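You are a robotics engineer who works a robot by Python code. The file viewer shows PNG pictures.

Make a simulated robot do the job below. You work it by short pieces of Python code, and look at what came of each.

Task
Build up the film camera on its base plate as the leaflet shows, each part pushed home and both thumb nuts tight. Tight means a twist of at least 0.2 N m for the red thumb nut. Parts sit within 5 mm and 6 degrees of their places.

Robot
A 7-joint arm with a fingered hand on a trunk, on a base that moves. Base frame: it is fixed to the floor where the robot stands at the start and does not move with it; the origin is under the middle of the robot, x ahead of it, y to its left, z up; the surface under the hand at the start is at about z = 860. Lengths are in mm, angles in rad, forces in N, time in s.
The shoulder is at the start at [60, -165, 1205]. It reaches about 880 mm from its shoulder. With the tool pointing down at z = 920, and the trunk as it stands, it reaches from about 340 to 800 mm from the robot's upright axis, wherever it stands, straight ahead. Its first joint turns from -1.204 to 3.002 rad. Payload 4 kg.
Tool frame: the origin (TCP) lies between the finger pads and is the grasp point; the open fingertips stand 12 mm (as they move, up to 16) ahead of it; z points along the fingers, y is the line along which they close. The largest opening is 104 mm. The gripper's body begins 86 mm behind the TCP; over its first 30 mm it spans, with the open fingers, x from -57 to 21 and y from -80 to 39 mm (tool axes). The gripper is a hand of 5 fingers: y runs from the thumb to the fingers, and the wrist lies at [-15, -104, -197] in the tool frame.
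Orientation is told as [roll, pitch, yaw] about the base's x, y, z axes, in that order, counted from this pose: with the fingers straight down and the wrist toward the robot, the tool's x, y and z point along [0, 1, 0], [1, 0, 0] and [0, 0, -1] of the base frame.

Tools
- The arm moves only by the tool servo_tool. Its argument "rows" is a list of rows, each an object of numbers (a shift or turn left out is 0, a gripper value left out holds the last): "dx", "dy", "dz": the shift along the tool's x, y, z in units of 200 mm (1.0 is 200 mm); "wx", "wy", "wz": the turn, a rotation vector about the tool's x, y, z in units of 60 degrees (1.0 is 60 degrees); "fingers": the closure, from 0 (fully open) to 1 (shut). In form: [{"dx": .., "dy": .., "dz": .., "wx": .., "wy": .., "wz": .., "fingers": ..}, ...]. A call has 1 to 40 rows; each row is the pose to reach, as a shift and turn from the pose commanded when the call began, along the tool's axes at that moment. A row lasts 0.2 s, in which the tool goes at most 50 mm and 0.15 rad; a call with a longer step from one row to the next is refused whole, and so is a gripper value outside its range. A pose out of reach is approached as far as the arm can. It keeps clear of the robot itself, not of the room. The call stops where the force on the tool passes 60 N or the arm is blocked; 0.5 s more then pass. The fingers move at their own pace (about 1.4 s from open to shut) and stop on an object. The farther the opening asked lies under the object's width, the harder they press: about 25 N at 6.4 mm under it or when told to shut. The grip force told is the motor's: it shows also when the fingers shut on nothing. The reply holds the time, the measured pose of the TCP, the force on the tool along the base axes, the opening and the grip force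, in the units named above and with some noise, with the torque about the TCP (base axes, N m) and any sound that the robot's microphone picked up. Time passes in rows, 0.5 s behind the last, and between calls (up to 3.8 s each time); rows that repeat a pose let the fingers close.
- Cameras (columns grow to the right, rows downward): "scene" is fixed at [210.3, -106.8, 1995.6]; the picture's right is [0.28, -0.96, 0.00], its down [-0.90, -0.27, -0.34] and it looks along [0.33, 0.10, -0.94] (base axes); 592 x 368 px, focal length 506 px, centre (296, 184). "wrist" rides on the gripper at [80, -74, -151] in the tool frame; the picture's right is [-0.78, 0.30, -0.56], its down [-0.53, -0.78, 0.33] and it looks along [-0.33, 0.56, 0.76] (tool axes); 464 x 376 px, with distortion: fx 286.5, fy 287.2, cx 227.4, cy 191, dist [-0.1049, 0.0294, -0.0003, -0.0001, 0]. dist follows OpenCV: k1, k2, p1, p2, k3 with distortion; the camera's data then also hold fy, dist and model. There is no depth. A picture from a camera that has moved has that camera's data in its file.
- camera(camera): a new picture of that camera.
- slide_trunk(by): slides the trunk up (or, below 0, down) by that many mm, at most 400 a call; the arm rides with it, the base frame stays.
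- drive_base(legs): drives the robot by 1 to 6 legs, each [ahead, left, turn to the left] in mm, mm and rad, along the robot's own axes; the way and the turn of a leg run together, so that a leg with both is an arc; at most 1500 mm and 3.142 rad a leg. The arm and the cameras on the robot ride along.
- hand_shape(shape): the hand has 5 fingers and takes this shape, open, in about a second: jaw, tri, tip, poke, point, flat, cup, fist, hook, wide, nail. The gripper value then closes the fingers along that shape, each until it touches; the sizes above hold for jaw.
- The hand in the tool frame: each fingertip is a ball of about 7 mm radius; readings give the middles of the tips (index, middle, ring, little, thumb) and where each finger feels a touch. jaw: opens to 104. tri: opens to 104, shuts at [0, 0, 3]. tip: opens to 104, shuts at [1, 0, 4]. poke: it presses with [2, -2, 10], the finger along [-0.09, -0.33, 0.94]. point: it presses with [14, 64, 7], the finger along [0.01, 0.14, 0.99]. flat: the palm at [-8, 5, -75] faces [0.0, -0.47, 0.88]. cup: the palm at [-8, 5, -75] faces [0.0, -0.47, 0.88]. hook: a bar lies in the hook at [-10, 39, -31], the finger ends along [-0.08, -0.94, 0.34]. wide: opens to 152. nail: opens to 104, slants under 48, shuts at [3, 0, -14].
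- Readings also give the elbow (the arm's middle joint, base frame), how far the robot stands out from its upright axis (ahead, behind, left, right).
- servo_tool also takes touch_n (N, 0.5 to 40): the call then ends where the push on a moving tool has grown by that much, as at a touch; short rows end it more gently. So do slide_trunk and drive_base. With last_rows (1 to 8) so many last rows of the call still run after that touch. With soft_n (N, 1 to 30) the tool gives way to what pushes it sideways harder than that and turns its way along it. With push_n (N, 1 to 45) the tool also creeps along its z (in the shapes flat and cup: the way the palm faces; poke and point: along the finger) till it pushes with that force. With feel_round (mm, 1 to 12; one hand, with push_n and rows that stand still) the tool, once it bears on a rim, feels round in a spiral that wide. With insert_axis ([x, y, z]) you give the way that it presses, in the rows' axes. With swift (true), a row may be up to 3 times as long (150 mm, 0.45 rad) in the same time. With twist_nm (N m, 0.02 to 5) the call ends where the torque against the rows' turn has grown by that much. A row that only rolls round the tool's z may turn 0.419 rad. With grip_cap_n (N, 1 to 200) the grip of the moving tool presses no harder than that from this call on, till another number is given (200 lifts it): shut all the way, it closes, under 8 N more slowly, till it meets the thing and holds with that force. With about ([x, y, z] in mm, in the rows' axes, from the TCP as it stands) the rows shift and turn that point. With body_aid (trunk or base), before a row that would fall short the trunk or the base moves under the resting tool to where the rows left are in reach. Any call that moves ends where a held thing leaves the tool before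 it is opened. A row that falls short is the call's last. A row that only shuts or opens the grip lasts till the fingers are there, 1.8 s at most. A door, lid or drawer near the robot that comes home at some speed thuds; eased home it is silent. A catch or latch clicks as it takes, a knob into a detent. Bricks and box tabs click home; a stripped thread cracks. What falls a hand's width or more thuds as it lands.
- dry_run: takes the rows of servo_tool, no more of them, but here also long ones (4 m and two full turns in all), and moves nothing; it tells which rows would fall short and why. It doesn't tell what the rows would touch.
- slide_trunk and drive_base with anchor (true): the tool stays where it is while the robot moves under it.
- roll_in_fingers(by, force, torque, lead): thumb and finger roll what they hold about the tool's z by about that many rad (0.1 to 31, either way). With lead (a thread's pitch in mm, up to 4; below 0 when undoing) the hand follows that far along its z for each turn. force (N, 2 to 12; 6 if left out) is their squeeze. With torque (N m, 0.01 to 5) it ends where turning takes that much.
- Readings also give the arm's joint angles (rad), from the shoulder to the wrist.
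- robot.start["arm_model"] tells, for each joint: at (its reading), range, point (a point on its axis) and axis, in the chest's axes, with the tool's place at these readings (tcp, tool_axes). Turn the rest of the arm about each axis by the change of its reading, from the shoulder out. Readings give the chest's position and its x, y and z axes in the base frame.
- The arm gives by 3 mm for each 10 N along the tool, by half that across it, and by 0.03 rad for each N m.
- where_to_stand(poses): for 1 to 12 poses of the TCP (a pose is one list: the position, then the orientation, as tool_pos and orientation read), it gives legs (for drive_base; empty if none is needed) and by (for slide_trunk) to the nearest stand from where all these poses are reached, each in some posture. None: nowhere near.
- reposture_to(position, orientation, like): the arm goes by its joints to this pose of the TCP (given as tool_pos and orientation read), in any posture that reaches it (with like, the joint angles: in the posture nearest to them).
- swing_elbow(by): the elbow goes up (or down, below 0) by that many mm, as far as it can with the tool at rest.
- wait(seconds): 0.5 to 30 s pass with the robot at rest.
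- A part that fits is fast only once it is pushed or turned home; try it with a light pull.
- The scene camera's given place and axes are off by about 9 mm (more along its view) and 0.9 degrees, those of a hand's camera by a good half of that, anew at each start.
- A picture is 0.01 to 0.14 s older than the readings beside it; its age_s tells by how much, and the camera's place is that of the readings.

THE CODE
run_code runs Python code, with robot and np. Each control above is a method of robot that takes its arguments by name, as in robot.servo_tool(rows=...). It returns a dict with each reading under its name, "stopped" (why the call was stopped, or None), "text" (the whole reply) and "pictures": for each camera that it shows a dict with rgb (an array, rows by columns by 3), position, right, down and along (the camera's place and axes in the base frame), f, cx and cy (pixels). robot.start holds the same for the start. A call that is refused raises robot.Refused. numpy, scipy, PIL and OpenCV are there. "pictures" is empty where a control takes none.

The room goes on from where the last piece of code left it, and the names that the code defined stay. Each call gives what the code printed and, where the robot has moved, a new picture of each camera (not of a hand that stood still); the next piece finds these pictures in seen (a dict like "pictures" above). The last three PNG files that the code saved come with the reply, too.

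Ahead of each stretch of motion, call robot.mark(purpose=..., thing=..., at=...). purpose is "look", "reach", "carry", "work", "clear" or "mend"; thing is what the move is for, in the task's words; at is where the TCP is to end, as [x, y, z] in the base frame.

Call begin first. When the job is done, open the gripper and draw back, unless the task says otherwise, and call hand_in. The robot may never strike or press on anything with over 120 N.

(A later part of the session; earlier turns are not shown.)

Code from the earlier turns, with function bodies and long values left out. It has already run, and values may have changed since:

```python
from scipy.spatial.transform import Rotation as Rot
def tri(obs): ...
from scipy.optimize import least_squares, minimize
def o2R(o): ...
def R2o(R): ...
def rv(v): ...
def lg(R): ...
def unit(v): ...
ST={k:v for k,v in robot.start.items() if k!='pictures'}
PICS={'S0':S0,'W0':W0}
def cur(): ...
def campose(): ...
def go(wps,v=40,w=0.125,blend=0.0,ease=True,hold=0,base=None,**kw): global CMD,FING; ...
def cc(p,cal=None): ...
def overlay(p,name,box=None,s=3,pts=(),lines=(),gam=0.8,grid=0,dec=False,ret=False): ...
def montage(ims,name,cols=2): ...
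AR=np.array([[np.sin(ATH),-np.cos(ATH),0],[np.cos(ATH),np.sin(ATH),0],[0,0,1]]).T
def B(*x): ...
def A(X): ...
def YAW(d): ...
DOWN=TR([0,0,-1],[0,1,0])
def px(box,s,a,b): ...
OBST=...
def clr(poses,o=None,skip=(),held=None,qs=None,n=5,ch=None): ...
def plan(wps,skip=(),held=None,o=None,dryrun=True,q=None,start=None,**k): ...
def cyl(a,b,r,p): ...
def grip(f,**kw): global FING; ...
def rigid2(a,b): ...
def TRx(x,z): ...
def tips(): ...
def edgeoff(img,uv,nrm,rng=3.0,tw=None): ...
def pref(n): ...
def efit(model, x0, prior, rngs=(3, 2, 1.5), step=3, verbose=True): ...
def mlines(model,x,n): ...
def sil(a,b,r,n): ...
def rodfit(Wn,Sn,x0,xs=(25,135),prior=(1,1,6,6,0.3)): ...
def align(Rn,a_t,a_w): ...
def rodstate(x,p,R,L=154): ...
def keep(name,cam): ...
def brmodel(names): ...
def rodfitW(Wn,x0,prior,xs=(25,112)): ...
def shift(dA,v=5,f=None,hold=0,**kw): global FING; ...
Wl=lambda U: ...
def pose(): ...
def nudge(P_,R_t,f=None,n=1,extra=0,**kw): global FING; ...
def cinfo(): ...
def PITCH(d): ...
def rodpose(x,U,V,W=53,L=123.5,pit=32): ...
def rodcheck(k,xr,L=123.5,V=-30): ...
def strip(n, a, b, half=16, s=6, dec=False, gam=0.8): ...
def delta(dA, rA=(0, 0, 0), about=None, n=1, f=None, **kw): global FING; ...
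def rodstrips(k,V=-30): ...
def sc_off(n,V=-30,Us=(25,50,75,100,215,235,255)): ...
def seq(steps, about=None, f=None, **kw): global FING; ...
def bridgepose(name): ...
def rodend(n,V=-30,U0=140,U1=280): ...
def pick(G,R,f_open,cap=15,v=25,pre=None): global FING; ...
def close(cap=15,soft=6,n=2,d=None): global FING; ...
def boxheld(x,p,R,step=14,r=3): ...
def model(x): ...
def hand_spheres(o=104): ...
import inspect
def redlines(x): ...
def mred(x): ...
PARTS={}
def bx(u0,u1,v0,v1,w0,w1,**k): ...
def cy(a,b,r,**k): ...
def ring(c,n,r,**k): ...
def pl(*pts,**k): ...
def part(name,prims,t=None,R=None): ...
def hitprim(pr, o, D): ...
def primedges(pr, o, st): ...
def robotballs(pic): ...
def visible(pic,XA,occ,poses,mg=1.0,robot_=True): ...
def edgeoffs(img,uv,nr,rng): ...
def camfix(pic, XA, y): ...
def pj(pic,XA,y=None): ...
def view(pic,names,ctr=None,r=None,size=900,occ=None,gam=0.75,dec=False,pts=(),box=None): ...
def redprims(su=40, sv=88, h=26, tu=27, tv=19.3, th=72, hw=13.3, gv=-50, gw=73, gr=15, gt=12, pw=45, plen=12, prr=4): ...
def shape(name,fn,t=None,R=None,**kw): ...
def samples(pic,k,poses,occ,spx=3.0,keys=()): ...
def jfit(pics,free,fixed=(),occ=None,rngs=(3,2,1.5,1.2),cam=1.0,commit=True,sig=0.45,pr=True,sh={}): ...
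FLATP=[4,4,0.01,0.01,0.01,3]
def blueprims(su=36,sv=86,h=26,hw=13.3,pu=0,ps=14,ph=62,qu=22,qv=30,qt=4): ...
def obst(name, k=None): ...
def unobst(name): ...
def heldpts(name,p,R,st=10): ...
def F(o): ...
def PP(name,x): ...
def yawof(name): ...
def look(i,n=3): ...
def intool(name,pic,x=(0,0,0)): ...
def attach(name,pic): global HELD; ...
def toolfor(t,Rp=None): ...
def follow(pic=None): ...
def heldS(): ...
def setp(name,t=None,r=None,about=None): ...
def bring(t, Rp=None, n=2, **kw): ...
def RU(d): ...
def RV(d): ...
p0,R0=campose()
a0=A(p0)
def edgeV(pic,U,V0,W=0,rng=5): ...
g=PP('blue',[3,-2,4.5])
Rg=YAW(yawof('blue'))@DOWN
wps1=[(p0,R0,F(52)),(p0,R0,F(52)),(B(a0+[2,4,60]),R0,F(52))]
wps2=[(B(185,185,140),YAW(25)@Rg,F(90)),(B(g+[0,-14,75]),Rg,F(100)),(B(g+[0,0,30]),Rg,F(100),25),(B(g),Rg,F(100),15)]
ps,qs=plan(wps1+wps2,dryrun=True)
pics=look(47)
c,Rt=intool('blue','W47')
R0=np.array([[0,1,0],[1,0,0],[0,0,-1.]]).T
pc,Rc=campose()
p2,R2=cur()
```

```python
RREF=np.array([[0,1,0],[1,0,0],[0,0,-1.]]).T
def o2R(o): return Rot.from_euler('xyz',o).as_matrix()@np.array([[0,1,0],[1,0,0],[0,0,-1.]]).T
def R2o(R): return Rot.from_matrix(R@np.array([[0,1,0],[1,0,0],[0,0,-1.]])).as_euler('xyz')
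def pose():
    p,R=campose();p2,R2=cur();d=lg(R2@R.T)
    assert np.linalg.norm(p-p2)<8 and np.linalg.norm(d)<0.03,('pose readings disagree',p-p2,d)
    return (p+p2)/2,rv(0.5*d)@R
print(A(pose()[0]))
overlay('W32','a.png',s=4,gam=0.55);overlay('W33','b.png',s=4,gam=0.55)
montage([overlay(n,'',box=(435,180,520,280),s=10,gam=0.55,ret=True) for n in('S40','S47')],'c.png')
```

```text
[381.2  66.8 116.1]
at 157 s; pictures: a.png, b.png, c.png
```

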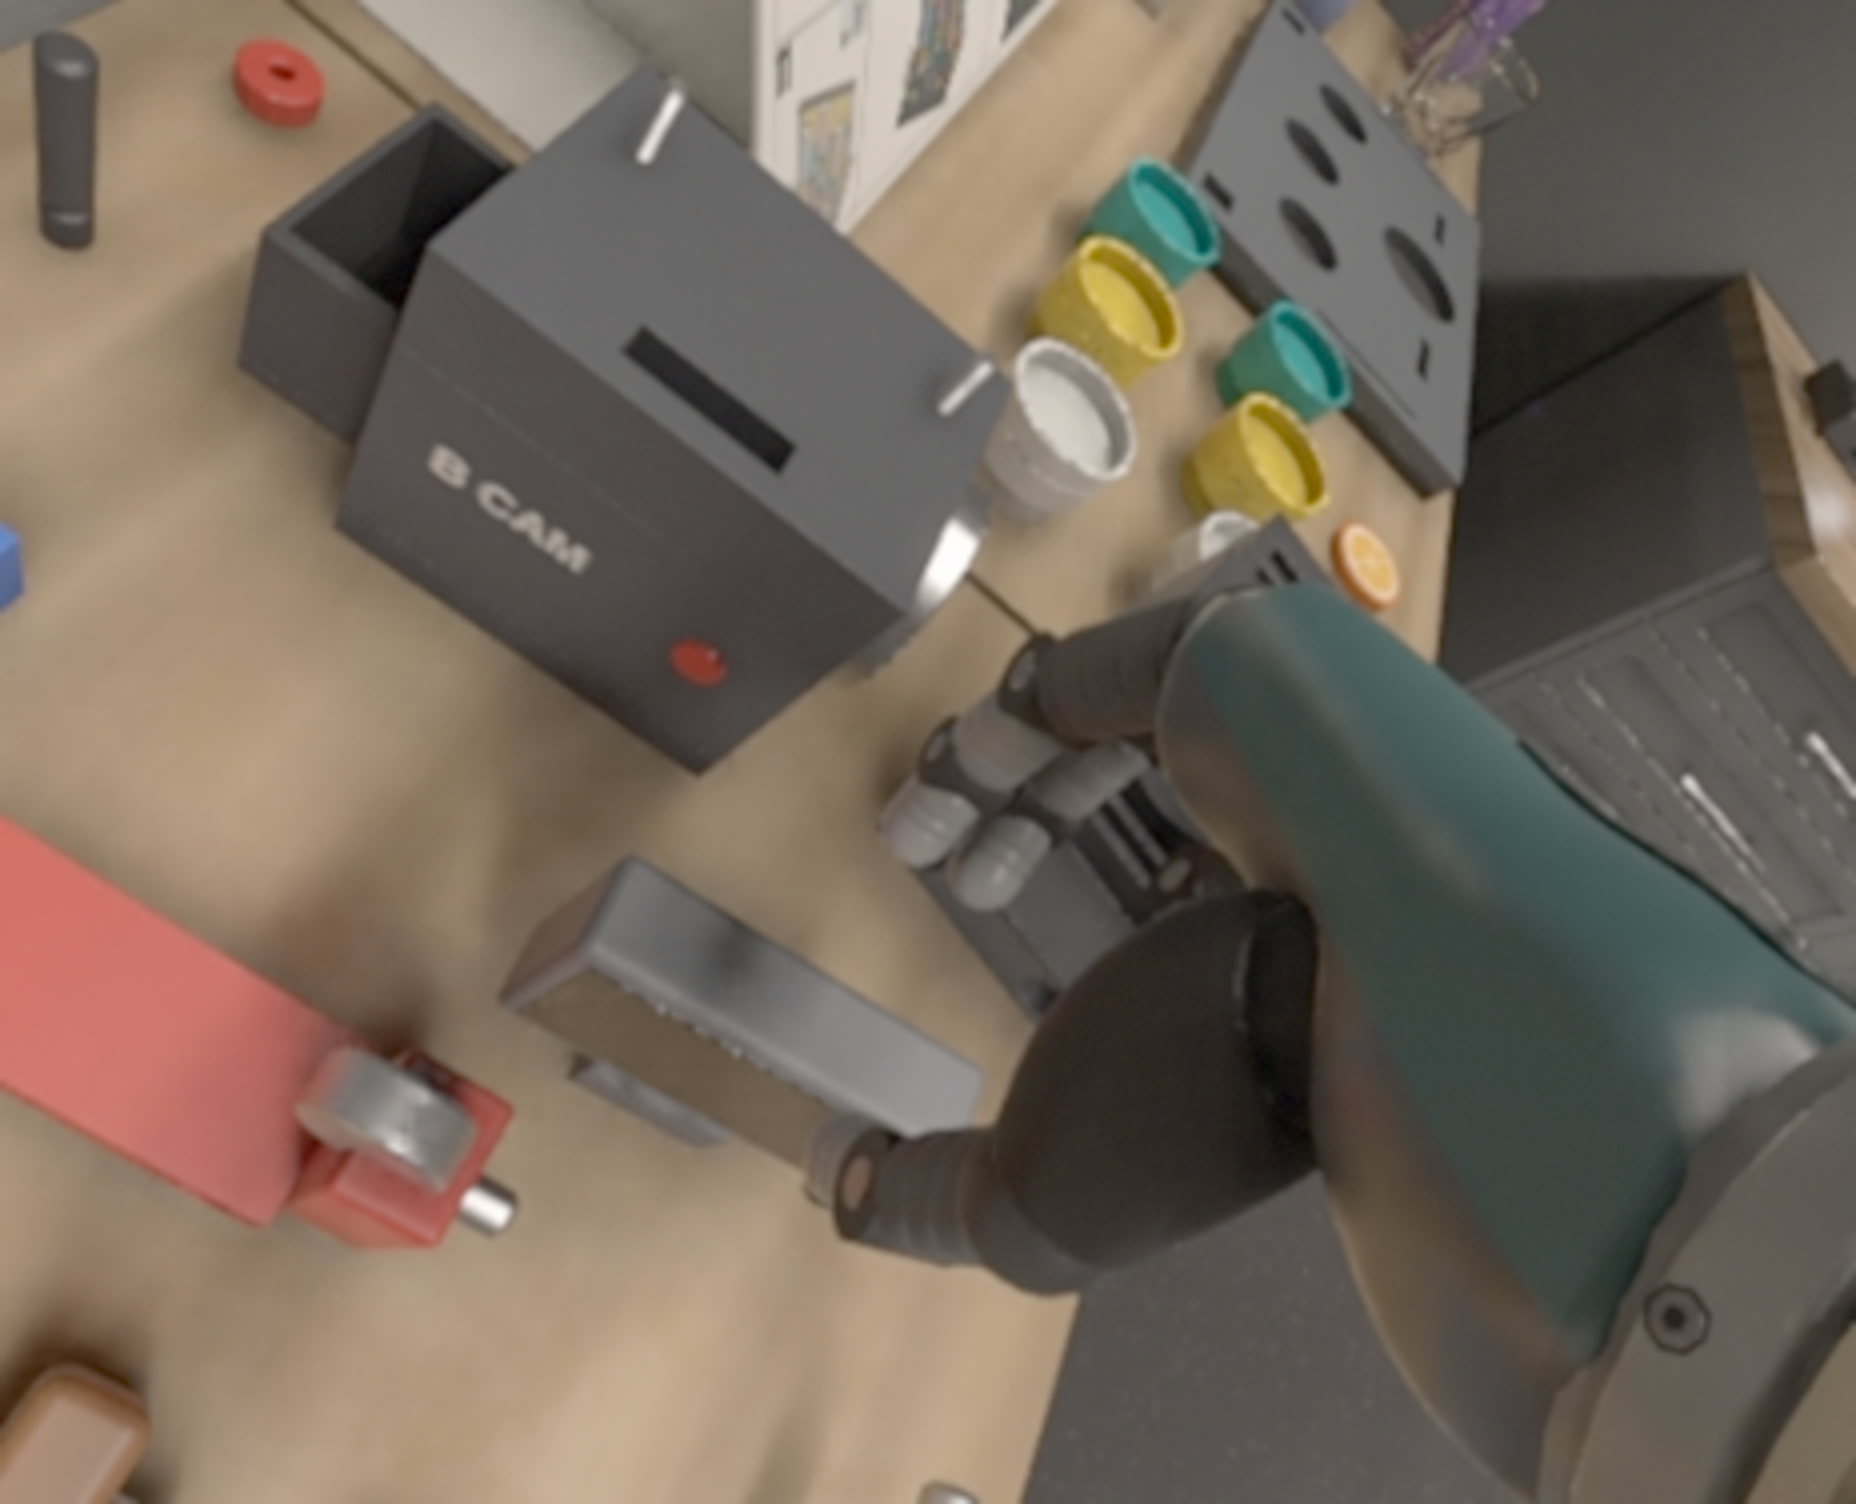

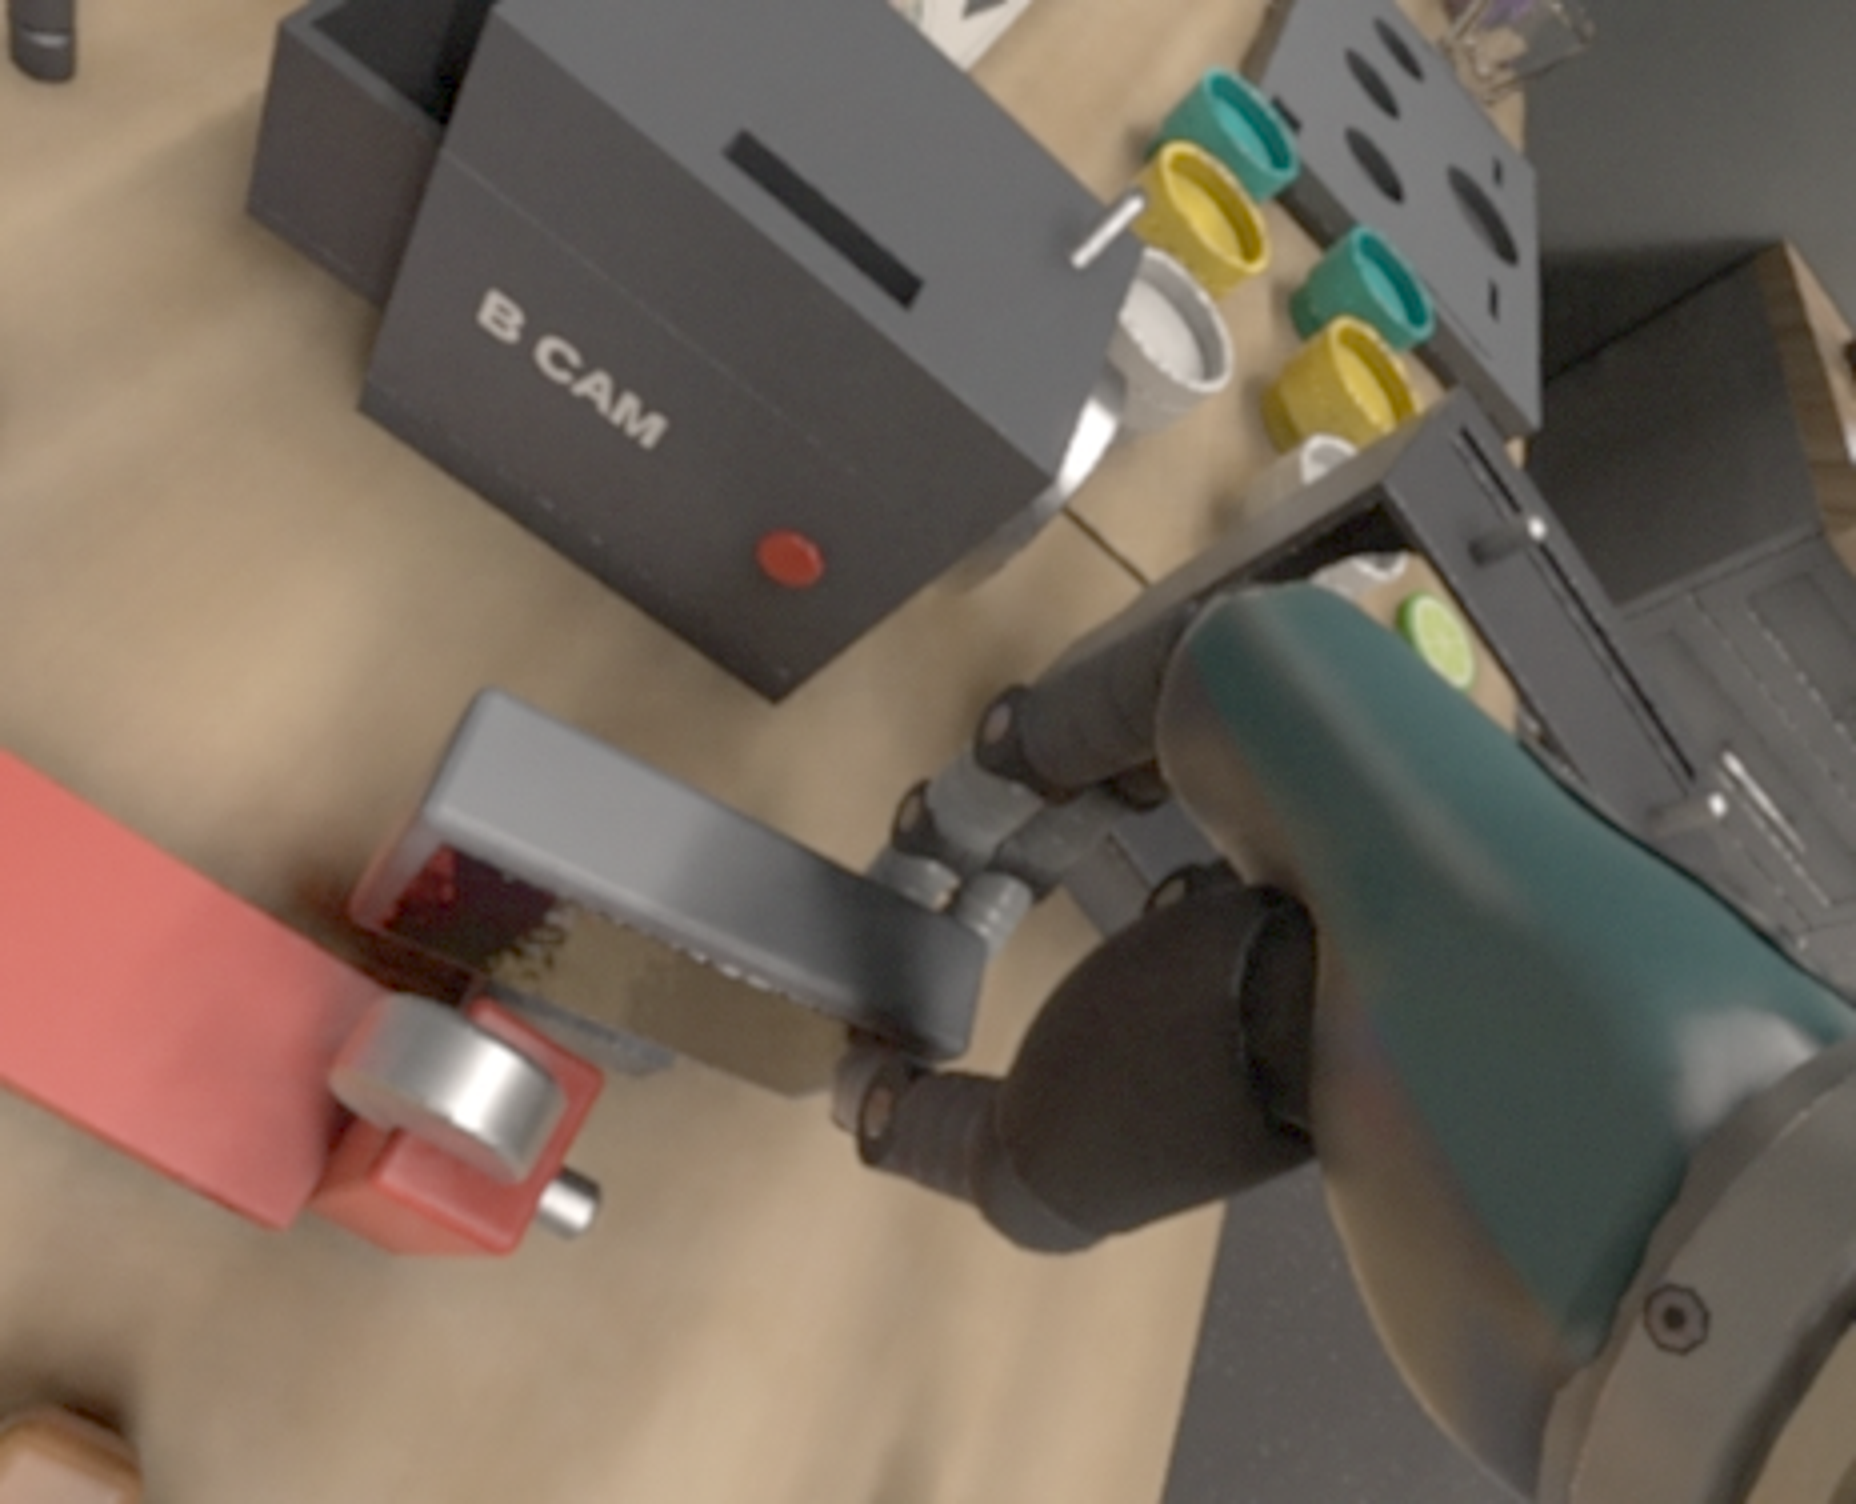

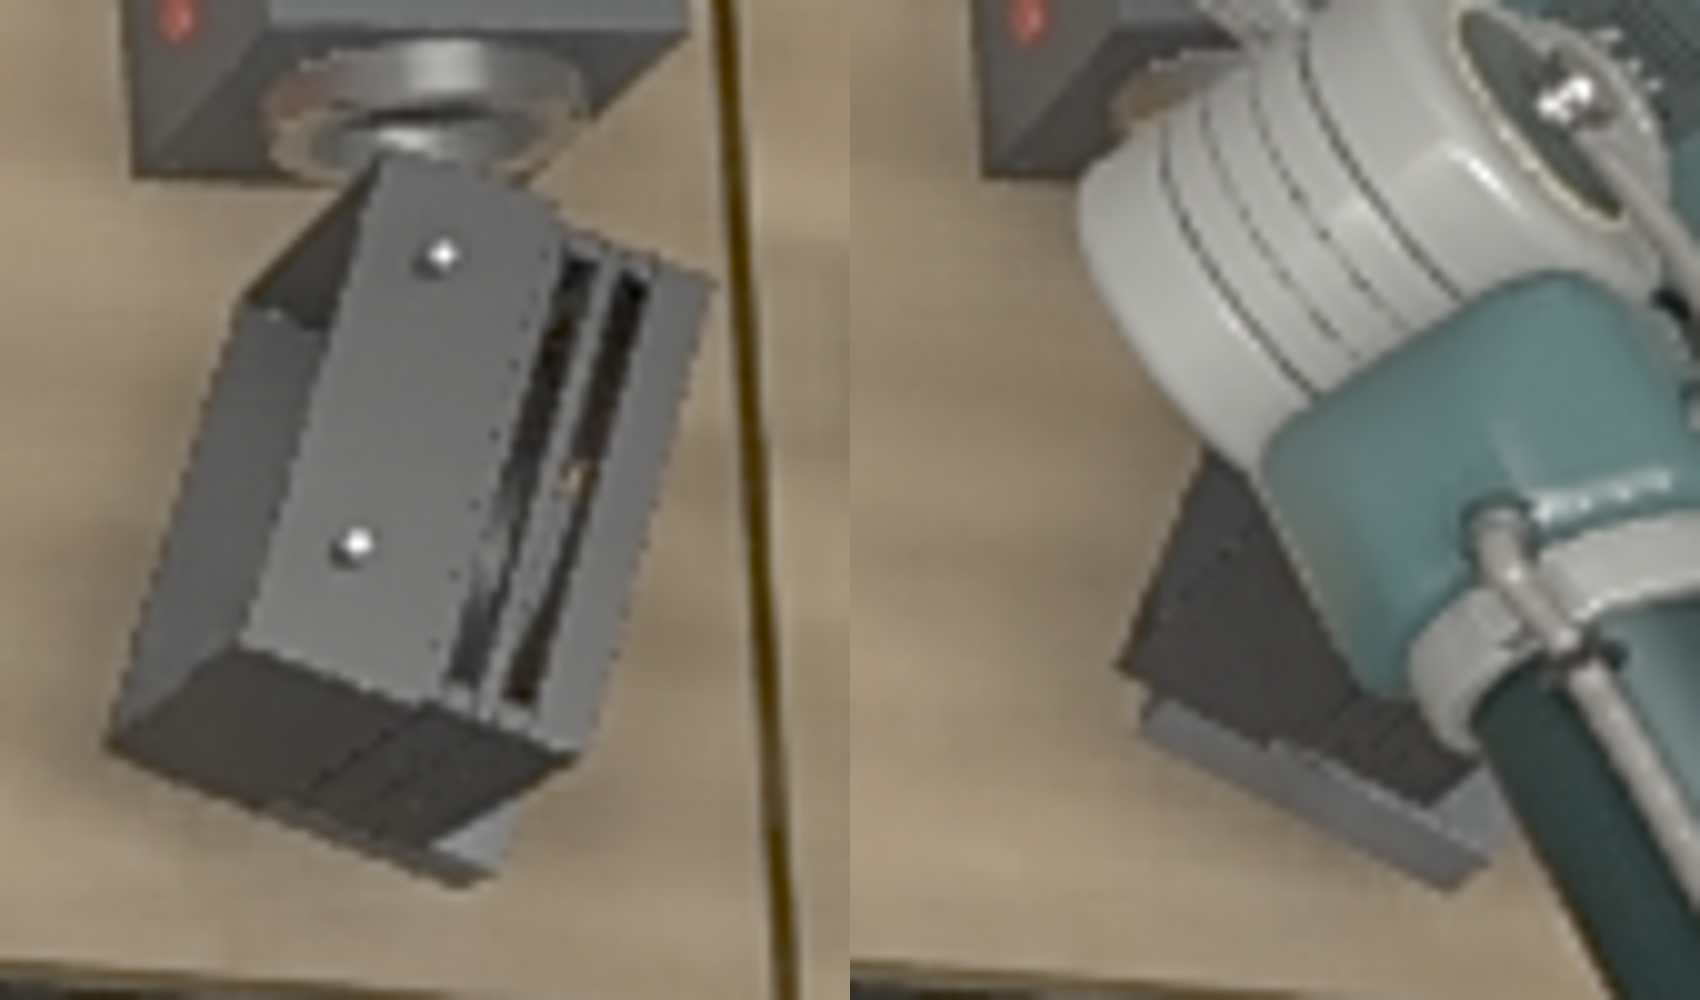

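```python
def T3(*obs):
    X,e=tri([(cc(n),*px(b,s,a,c)) for n,b,s,a,c in obs]);return np.round(A(X),1),np.round(e,1)
sb=(435,180)
print('front far top',T3(('S40',sb,10,385,150),('W33',(0,0),4,1385,483)))
print('pin far top',T3(('S40',sb,10,442,252),('W33',(0,0),4,1535,527)))
print('pin near top',T3(('S40',sb,10,357,543),('W33',(0,0),4,1716,803)))
print('rear far top',T3(('S40',sb,10,717,285),('W33',(0,0),4,1462,385),('W32',(0,0),4,1282,518)))
ims=[]
for n in PICS:
    if n[0]=='W' and n not in('W32','W33','W47'):
        X=np.array([[320,-10,30],[335,-10,100],[300,-60,60],[330,45,60.],[360,-10,140]]);v=visible(n,X,[],{})
        if v.sum()>=2: print(n,v)
montage([view('W0',[],[335,0,80],130,gam=.5),view('W1',[],[335,0,80],130,gam=.5),view('S0',[],[335,-10,80],100,gam=.5),view('W47',[],box=(150,200,380,376),gam=.45)],'a.png')
```

```text
front far top (array([316.8,  51.8, 147.7]), array([1.2, 1.2]))
pin far top (array([323.5,  26.5, 159.8]), array([0.8, 0.8]))
pin near top (array([306.5, -34.5, 159.5]), array([1.3, 1.3]))
rear far top (array([383.3,  30.6, 143.7]), array([0.9, 1.4, 0.7]))
W0 [ True  True  True  True  True]
at 157 s; pictures: a.png
```

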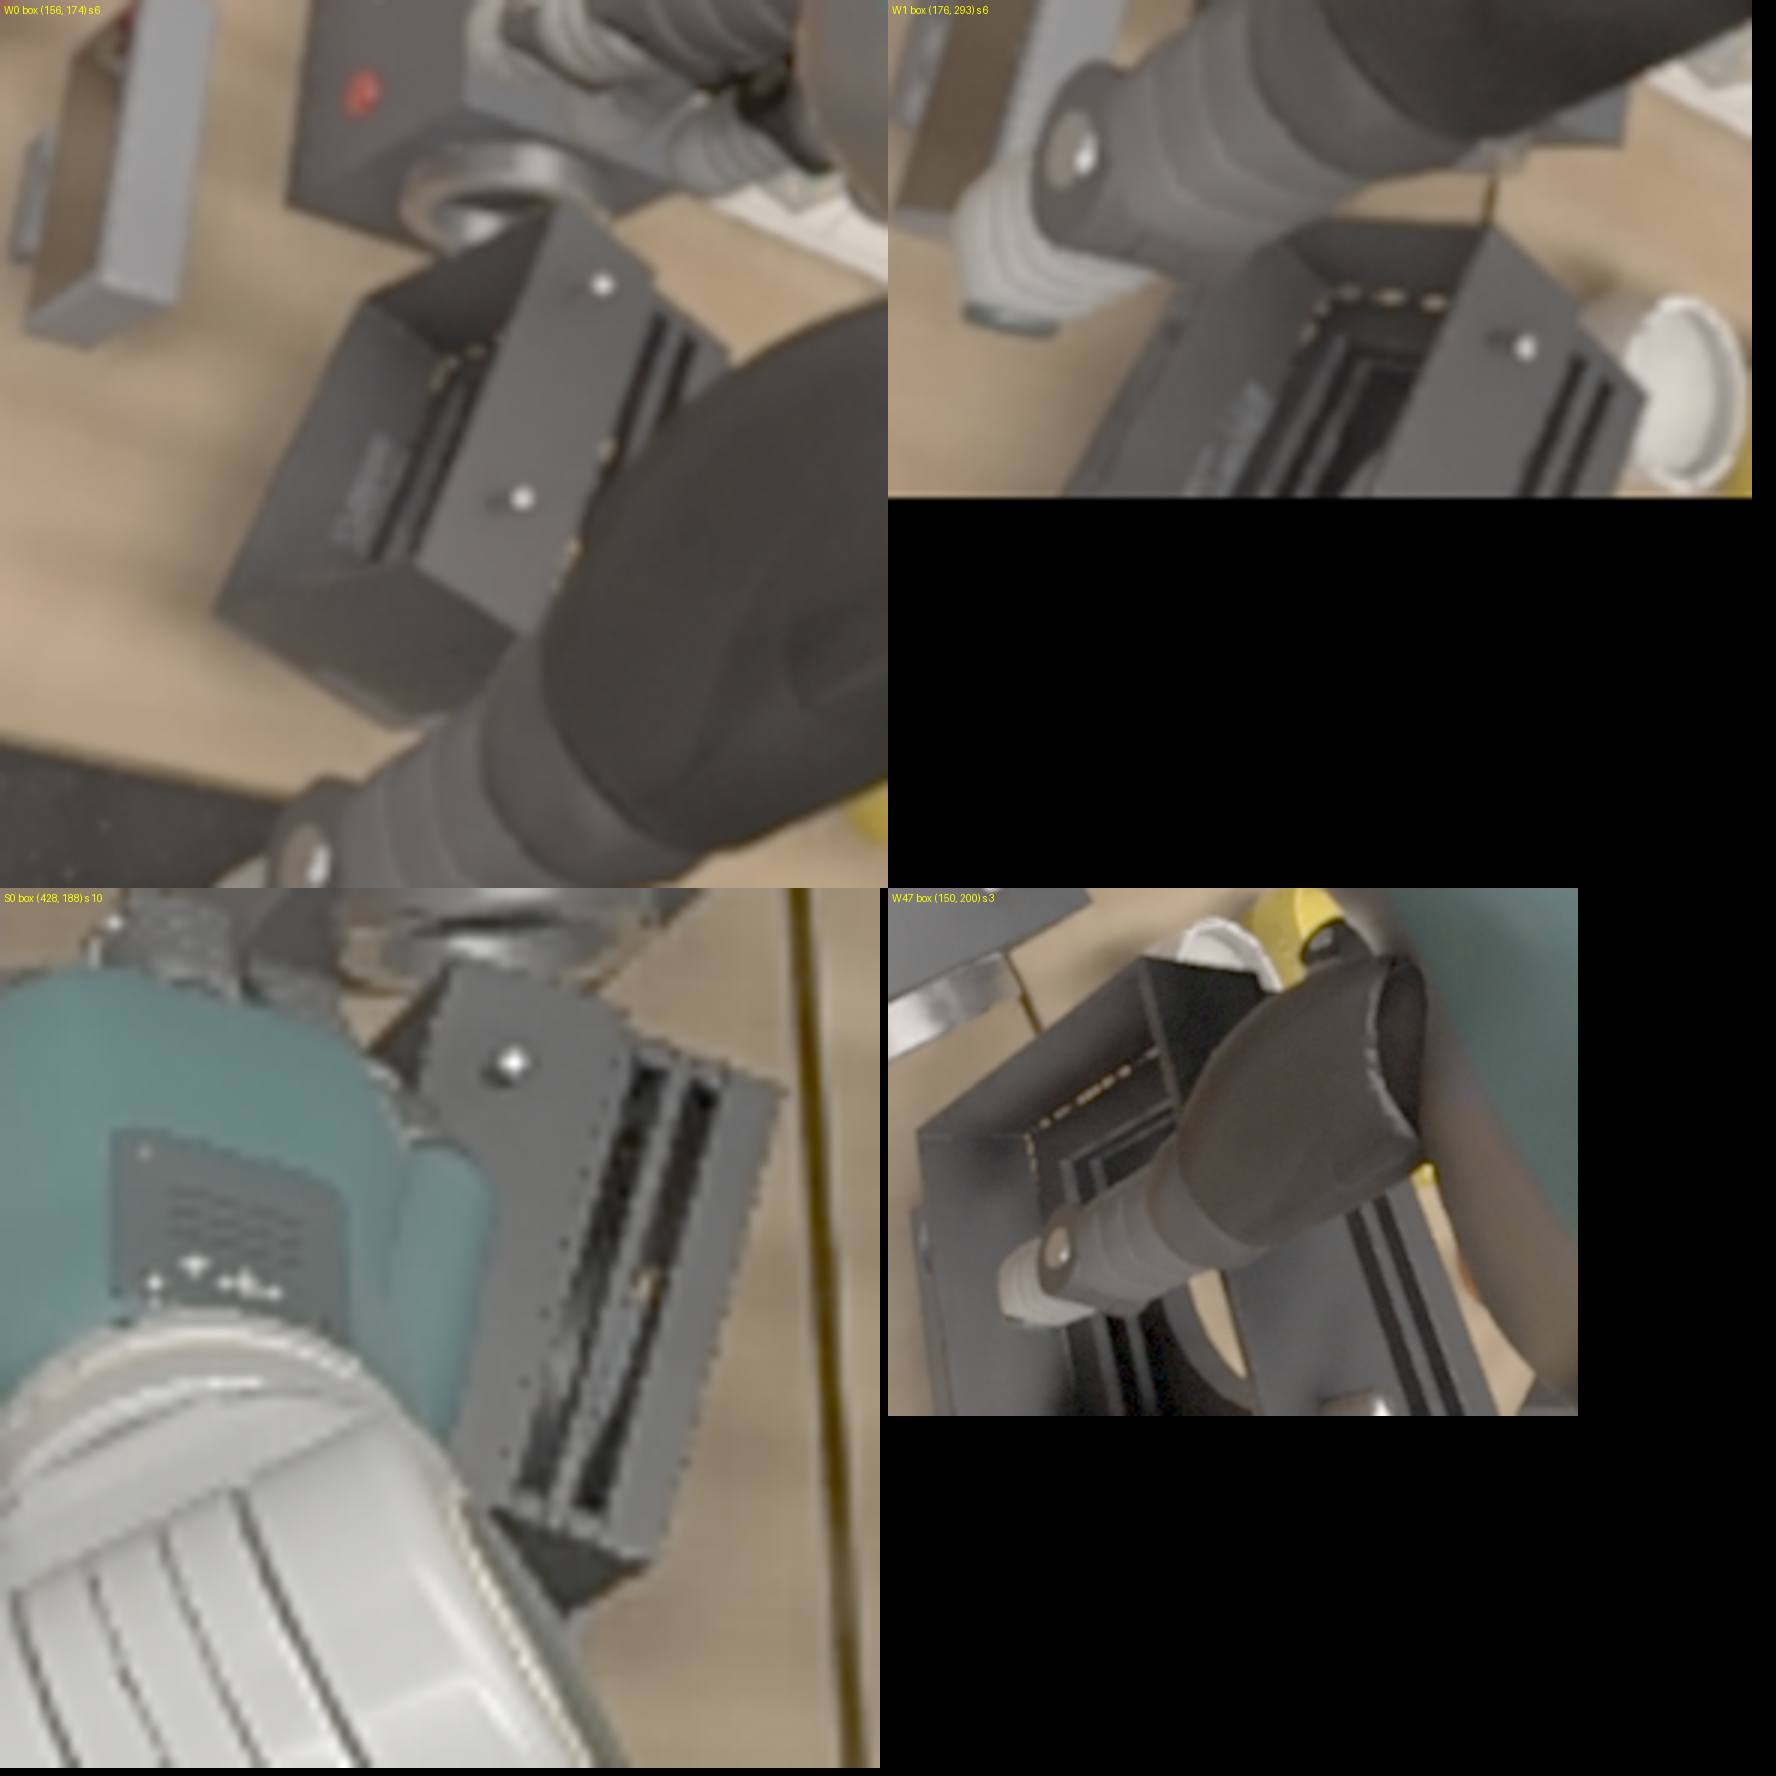

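```python
def pfit(ptsfn,th0,thp,sets,pr=True):
    # sets: list of (t0,R0_,prior6,[(pic,box,s,{key:(a,b)})]); ptsfn(**th)->dict of points in the part frame
    ks=list(th0);x0=np.r_[[th0[k] for k in ks],np.zeros(6*len(sets))];sp=np.r_[[thp.get(k,5) if isinstance(thp,dict) else thp for k in ks],np.concatenate([np.maximum(s[2],1e-3) for s in sets])]
    def f(x,lab=False):
        Pn=ptsfn(**dict(zip(ks,x)));r=[];Lb=[]
        for i,(t,R,_,obs) in enumerate(sets):
            y=x[len(ks)+6*i:][:6];R2=rv(np.radians(y[3:]))@R;t2=np.array(t)+y[:3]
            for pic,b,s,d in obs:
                for k,ab in d.items(): r.append(pj(pic,t2+R2@np.array(Pn[k],float))[0]-px(b,s,*ab));Lb.append((pic,k))
        if lab: return [(l,np.round(e,1).tolist()) for l,e in zip(Lb,r) if np.linalg.norm(e)>1.0]
        return np.r_[np.concatenate(r)/0.5,(x-x0)/sp]
    r=least_squares(f,x0,loss='soft_l1',x_scale=sp);x=r.x;sd=np.sqrt(np.diag(np.linalg.inv(r.jac.T@r.jac)))
    th=dict(zip(ks,x.tolist()));out=[(np.array(s[0])+x[len(ks)+6*i:][:3],rv(np.radians(x[len(ks)+6*i+3:][:3]))@s[1]) for i,s in enumerate(sets)]
    if pr:
        print({k:(round(v,1),round(float(e),1)) for (k,v),e in zip(th.items(),sd)})
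        for t,R in out: print(' t',t,'yaw %.1f'%np.degrees(np.arctan2(R[1,0],R[0,0])),'z',np.round(R[:,2],3),'tilt %.1f'%np.degrees(np.arccos(min(1,R[2,2]))))
        print(' big res',f(x,True))
    return th,out
def mbpts(xf,wf,zt,zb,xm,wh,zt2,xr,wr,zt3,zb3,xb0,xb1,wb,hb,py,pz):
    d={}
    for s,c in((1,'+'),(-1,'-')):
        d.update({'FT'+c:(xf,s*wf,zt),'FB'+c:(xf,s*wf,zb),'HR'+c:(xm,s*wh,zt2),'RT'+c:(xr,s*wr,zt3),'RB'+c:(xr,s*wr,zb3),'P'+c:(0,s*py,pz),'bRT'+c:(xb0,s*wb,hb),'bRB'+c:(xb0,s*wb,0),'bFT'+c:(xb1,s*wb,hb),'bFB'+c:(xb1,s*wb,0)})
    return d
th0=dict(xf=13,wf=54,zt=147,zb=45,xm=-25,wh=54,zt2=146,xr=-56,wr=52,zt3=144,zb3=45,xb0=-75,xb1=10,wb=46,hb=25,py=32,pz=159)
sets=[([315,-4,0],YAW(164.4),[5,5,.01,.01,.01,5],[('S40',sb,10,{'FT-':(385,150),'FT+':(243,643),'HR+':(425,708),'HR-':(565,212),'RT-':(717,285),'RT+':(580,760),'P-':(442,252),'P+':(357,543),'FB+':(106,745),'FB-':(243,300),'RB+':(432,848),'bRT+':(497,877),'bRB+':(460,888)}),
 ('W0',(156,174),6,{'FT-':(560,200),'FT+':(413,562),'FB-':(365,298),'FB+':(213,608),'P-':(602,285),'P+':(522,497),'HR-':(655,272),'RT-':(730,357)}),('W33',(0,0),4,{'FT-':(1385,483),'RT-':(1462,385),'P-':(1535,527),'P+':(1716,803)}),('W32',(0,0),4,{'RT-':(1282,518)})]),
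 ([335,-4,0],YAW(160),[40,40,20,20,20,20],[('W47',(0,0),4,{'FT-':(940,890),'FB-':(638,1128),'bFT-':(632,1228),'P+':(1255,1495)}),('S47',sb,10,{'FB+':(267,665),'RB+':(575,805),'bFT+':(312,698),'bFB+':(290,735),'bRT+':(642,862),'bRB+':(602,892)})])]
th,out=pfit(mbpts,th0,8,sets)
Pn=mbpts(**th)
for k in['bRB+','bRB-','bFB+','bFB-','FT-','FT+','P-','RT-']: print(k,out[1][0]+out[1][1]@np.array(Pn[k]))
p,R=pose();print('touch',A(p+R@[-26.4,-3.1,-30.2]),[np.round(A(p+R@np.array(t))) for t in ST['fingertips']])
```

```text
{'xf': (13.0, 0.7), 'wf': (54.9, 0.3), 'zt': (147.7, 0.4), 'zb': (44.1, 1.1), 'xm': (-22.8, 1.0), 'wh': (55.1, 0.8), 'zt2': (145.6, 1.6), 'xr': (-55.3, 0.9), 'wr': (52.1, 0.5), 'zt3': (143.7, 0.7), 'zb3': (48.3, 2.8), 'xb0': (-78.2, 1.2), 'xb1': (-0.5, 2.4), 'wb': (41.4, 0.6), 'hb': (15.0, 2.2), 'py': (31.7, 0.3), 'pz': (159.5, 0.3)}
 t [315.4  -4.2  -0. ] yaw 163.8 z [-0.  0.  1.] tilt 0.0
 t [347.2   0.6   8.8] yaw 156.4 z [0.1 0.2 1. ] tilt 10.1
 big res [(('W0', 'FT-'), [1.3, -0.0]), (('W0', 'FT+'), [1.0, -0.3]), (('W33', 'RT-'), [-0.5, 1.9]), (('W33', 'P-'), [-0.1, 1.0]), (('W33', 'P+'), [-0.0, 1.8]), (('W47', 'bFT-'), [2.4, -0.1]), (('S47', 'bFT+'), [-1.3, -0.1]), (('S47', 'bFB+'), [-1.6, -1.3]), (('S47', 'bRT+'), [-0.8, 0.8])]
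bRB+ [402.6 -68.1  16. ]
bRB- [435.2   6.7   1.4]
bFB+ [331.4 -37.   16.1]
bFB- [364.   37.8   1.5]
FT- [367.5  79.  144.6]
FT+ [324.3 -20.  163.9]
P- [371.1  54.9 160.3]
RT- [428.7  48.6 141.1]
touch [392.7  43.8 147. ] [array([419., 111., 119.]), array([431.,  99., 119.]), array([385.,  41., 169.]), array([392.,  32., 179.]), array([337.,  28., 107.])]
at 157 s; pictures: none, as the robot has not moved
```

```python
FING=F(100)
lat=out[1][1][:,1].copy();lat[2]=0;lat=unit(lat);fw=out[1][1][:,0];print(lat,fw)
robot.mark(purpose='mend',thing='matte box',at=B(A(p)+lat*25+[0,0,7]).round().tolist())
seq([(lat*25*k/7+np.array([0,0,1+6*k/7]),[0,0,0]) for k in range(1,8)],touch_n=8);print(ST.get('touch'))
pics=look(48,2)
overlay('W48','a.png',s=3,gam=.55)
```

```text
[-0.4 -0.9  0. ] [-0.9  0.4  0. ]
t 158.7 pos [634.0, -394.0, 983.7] ori [ -2.5  -6.  -37.5] F [-0.1, 0.3, 1.0] T [0.01, -0.03, 0.0] open 95.4 grip 0.0 | stop: None {'stops so far': '1, the hardest at 64 N'}
  moved [-10.9 -23.5   4.4] [0.1 0.3 0.2] nowA [369.1  42.2 120.9] FA [-0.3 -0.   1. ] TA [0.03, 0.0, 0.0]
None
at 159 s; pictures: scene, wrist, a.png
```

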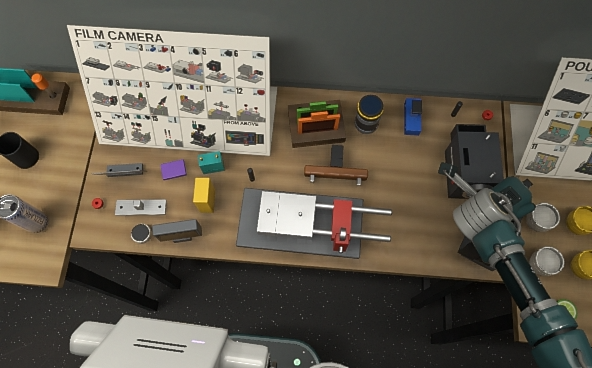

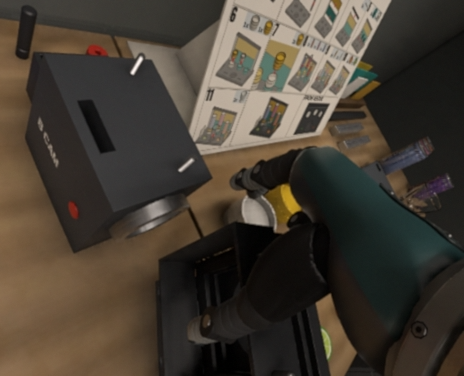

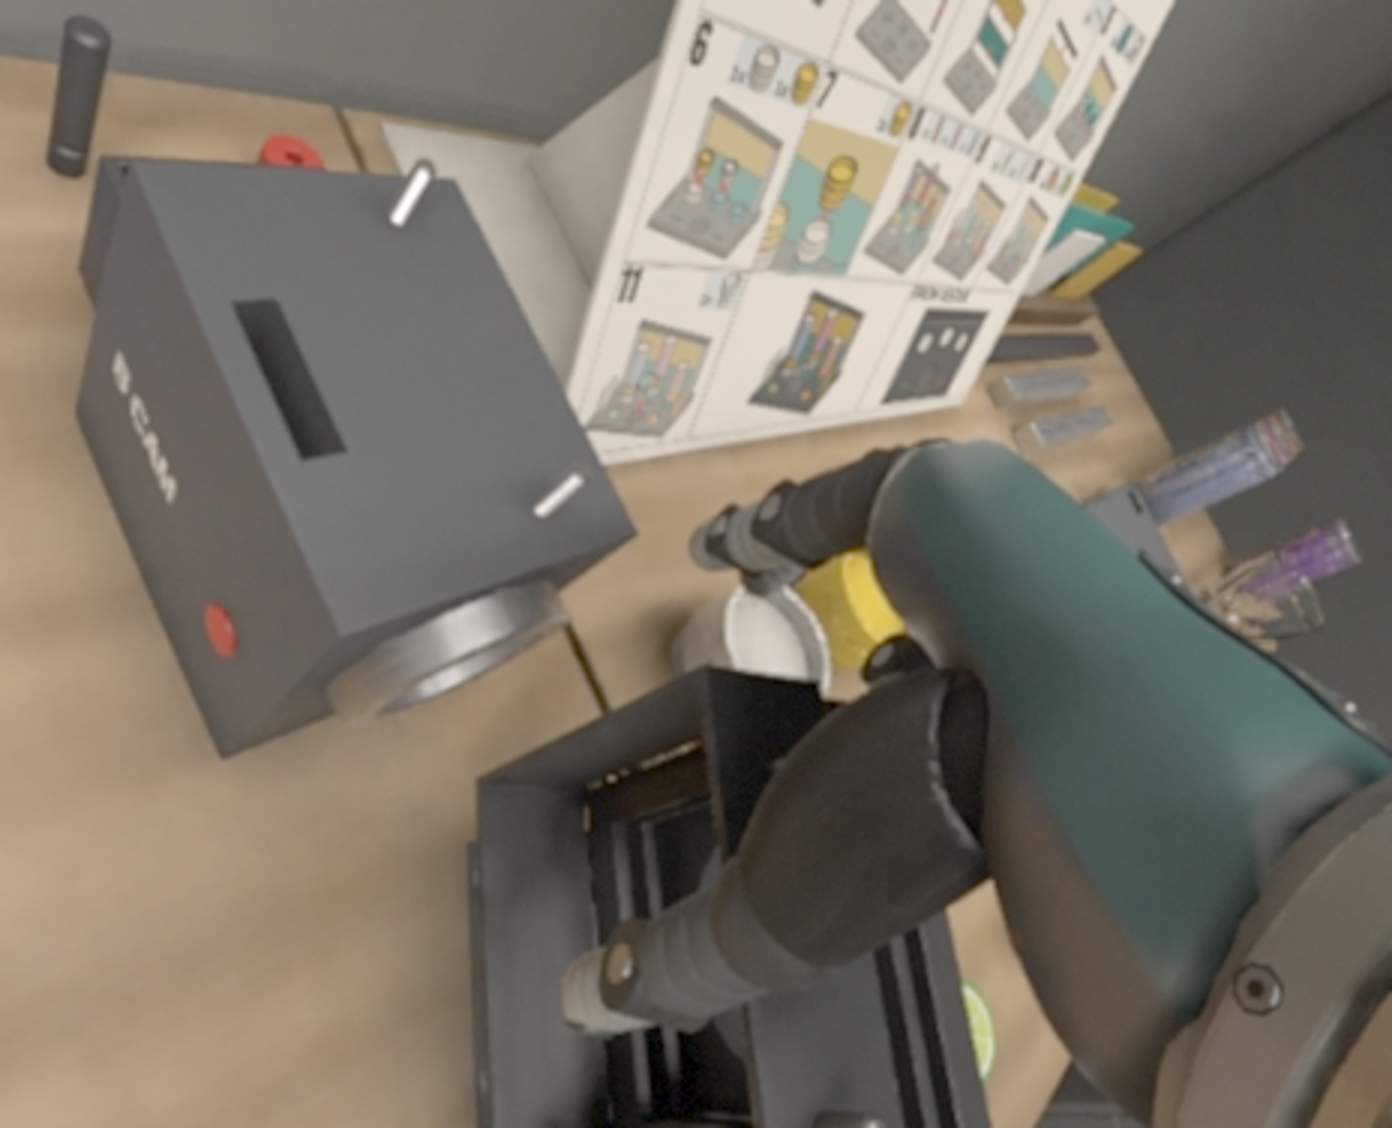

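```python
def mbprims(xf=13,wf=55,zt=147.7,zb=44.1,xm=-22.8,xr=-55.3,wr=52,zt3=144,zb3=48,xb0=-78,xb1=0,wb=43,hb=24,py=32,pz=159.5,s1=-32.5,s2=-44.5,sw=3.2,sl=47):
    P=[bx(xm,xf,-wf,wf,zb,zt),bx(xr,xm,-wr,wr,zb3,zt3),bx(xb0,xb1,-wb,wb,0,hb),bx(xr,xm,-15,15,hb,zb3,noedge=1)]
    P+=[cy([0,s*py,zt],[0,s*py,pz],3,ends='',wt=.4) for s in(-1,1)]
    P+=[pl([x-sw,-sl,zt3],[x+sw,-sl,zt3],[x+sw,sl,zt3],[x-sw,sl,zt3],[x-sw,-sl,zt3]) for x in(s1,s2)]
    return P
shape('mbox',mbprims,[315.4,-4.2,0],163.8)
jfit(['S40','W0','W33','W1','W32'],{'mbox':FLATP},sh={'mbox':dict(xf=2,wf=2,zt=2,zb=2,xm=2,xr=2,wr=2,zt3=2,zb3=3,xb0=3,wb=3,hb=4,s1=3,s2=3,sw=1,sl=3)})
I1=view('S40',['mbox'],[335,-10,80],100,gam=.5);I2=view('W0',['mbox'],[335,-10,80],100,gam=.5)
setp('mbox',[346,0,0]);PARTS['mbox']['R']=YAW(156.4)
jfit(['W48','S48'],{'mbox':[5,5,.01,2,2,4]},rngs=(6,4,3,2,1.5))
montage([I1,I2,view('W48',['mbox'],box=(130,200,380,376),gam=.5,size=1000),view('S48',['mbox'],[360,-10,80],100,gam=.5)],'a.png')
```

```text
mbox t [317.45, -4.51, -0.0] rot [0.0, 0.0, 163.78] sd [0.71, 0.62, 0.01, 0.01, 0.01, 0.11]
  shape mbox {'xf': (15.9, 0.4), 'wf': (55.6, 0.2), 'zt': (147.5, 0.4), 'zb': (43.2, 0.6), 'xm': (-20.6, 0.4), 'xr': (-53.1, 0.5), 'wr': (52.8, 0.2), 'zt3': (143.3, 0.4), 'zb3': (47.6, 1.1), 'xb0': (-75.6, 0.7), 'wb': (43.0, 0.4), 'hb': (21.1, 0.4), 's1': (-33.3, 0.4), 's2': (-43.3, 0.5), 'sw': (2.1, 0.1), 'sl': (47.4, 0.4)}
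   [('S40', 'mbox', 212, 0.2), ('W0', 'mbox', 186, 0.2), ('W33', 'mbox', 232, 0.12), ('W1', 'mbox', 28, 0.2), ('W32', 'mbox', 48, 0.09)]
   cam {'S40': [-0.8, -0.12, -0.25, -0.0, 0.0, -0.0], 'W0': [-0.48, -0.25, -0.38, 0.0, -0.03, 0.07], 'W33': [0.14, 0.04, 0.47, 0.01, 0.13, 0.09], 'W1': [0.08, 0.11, 0.04, 0.02, -0.15, 0.02], 'W32': [0.57, 0.13, -0.08, -0.03, -0.04, 0.16]}
mbox t [346.92, -0.72, 0.0] rot [0.54, -0.05, 156.62] sd [1.03, 1.03, 0.01, 0.21, 0.21, 0.26]
   [('W48', 'mbox', 124, 0.15), ('S48', 'mbox', 14, 0.23)]
   cam {'W48': [-0.32, -0.09, 0.57, -0.07, 0.02, -0.05], 'S48': [1.22, 0.26, 0.41, 0.0, -0.0, -0.0]}
at 159 s; pictures: a.png
```

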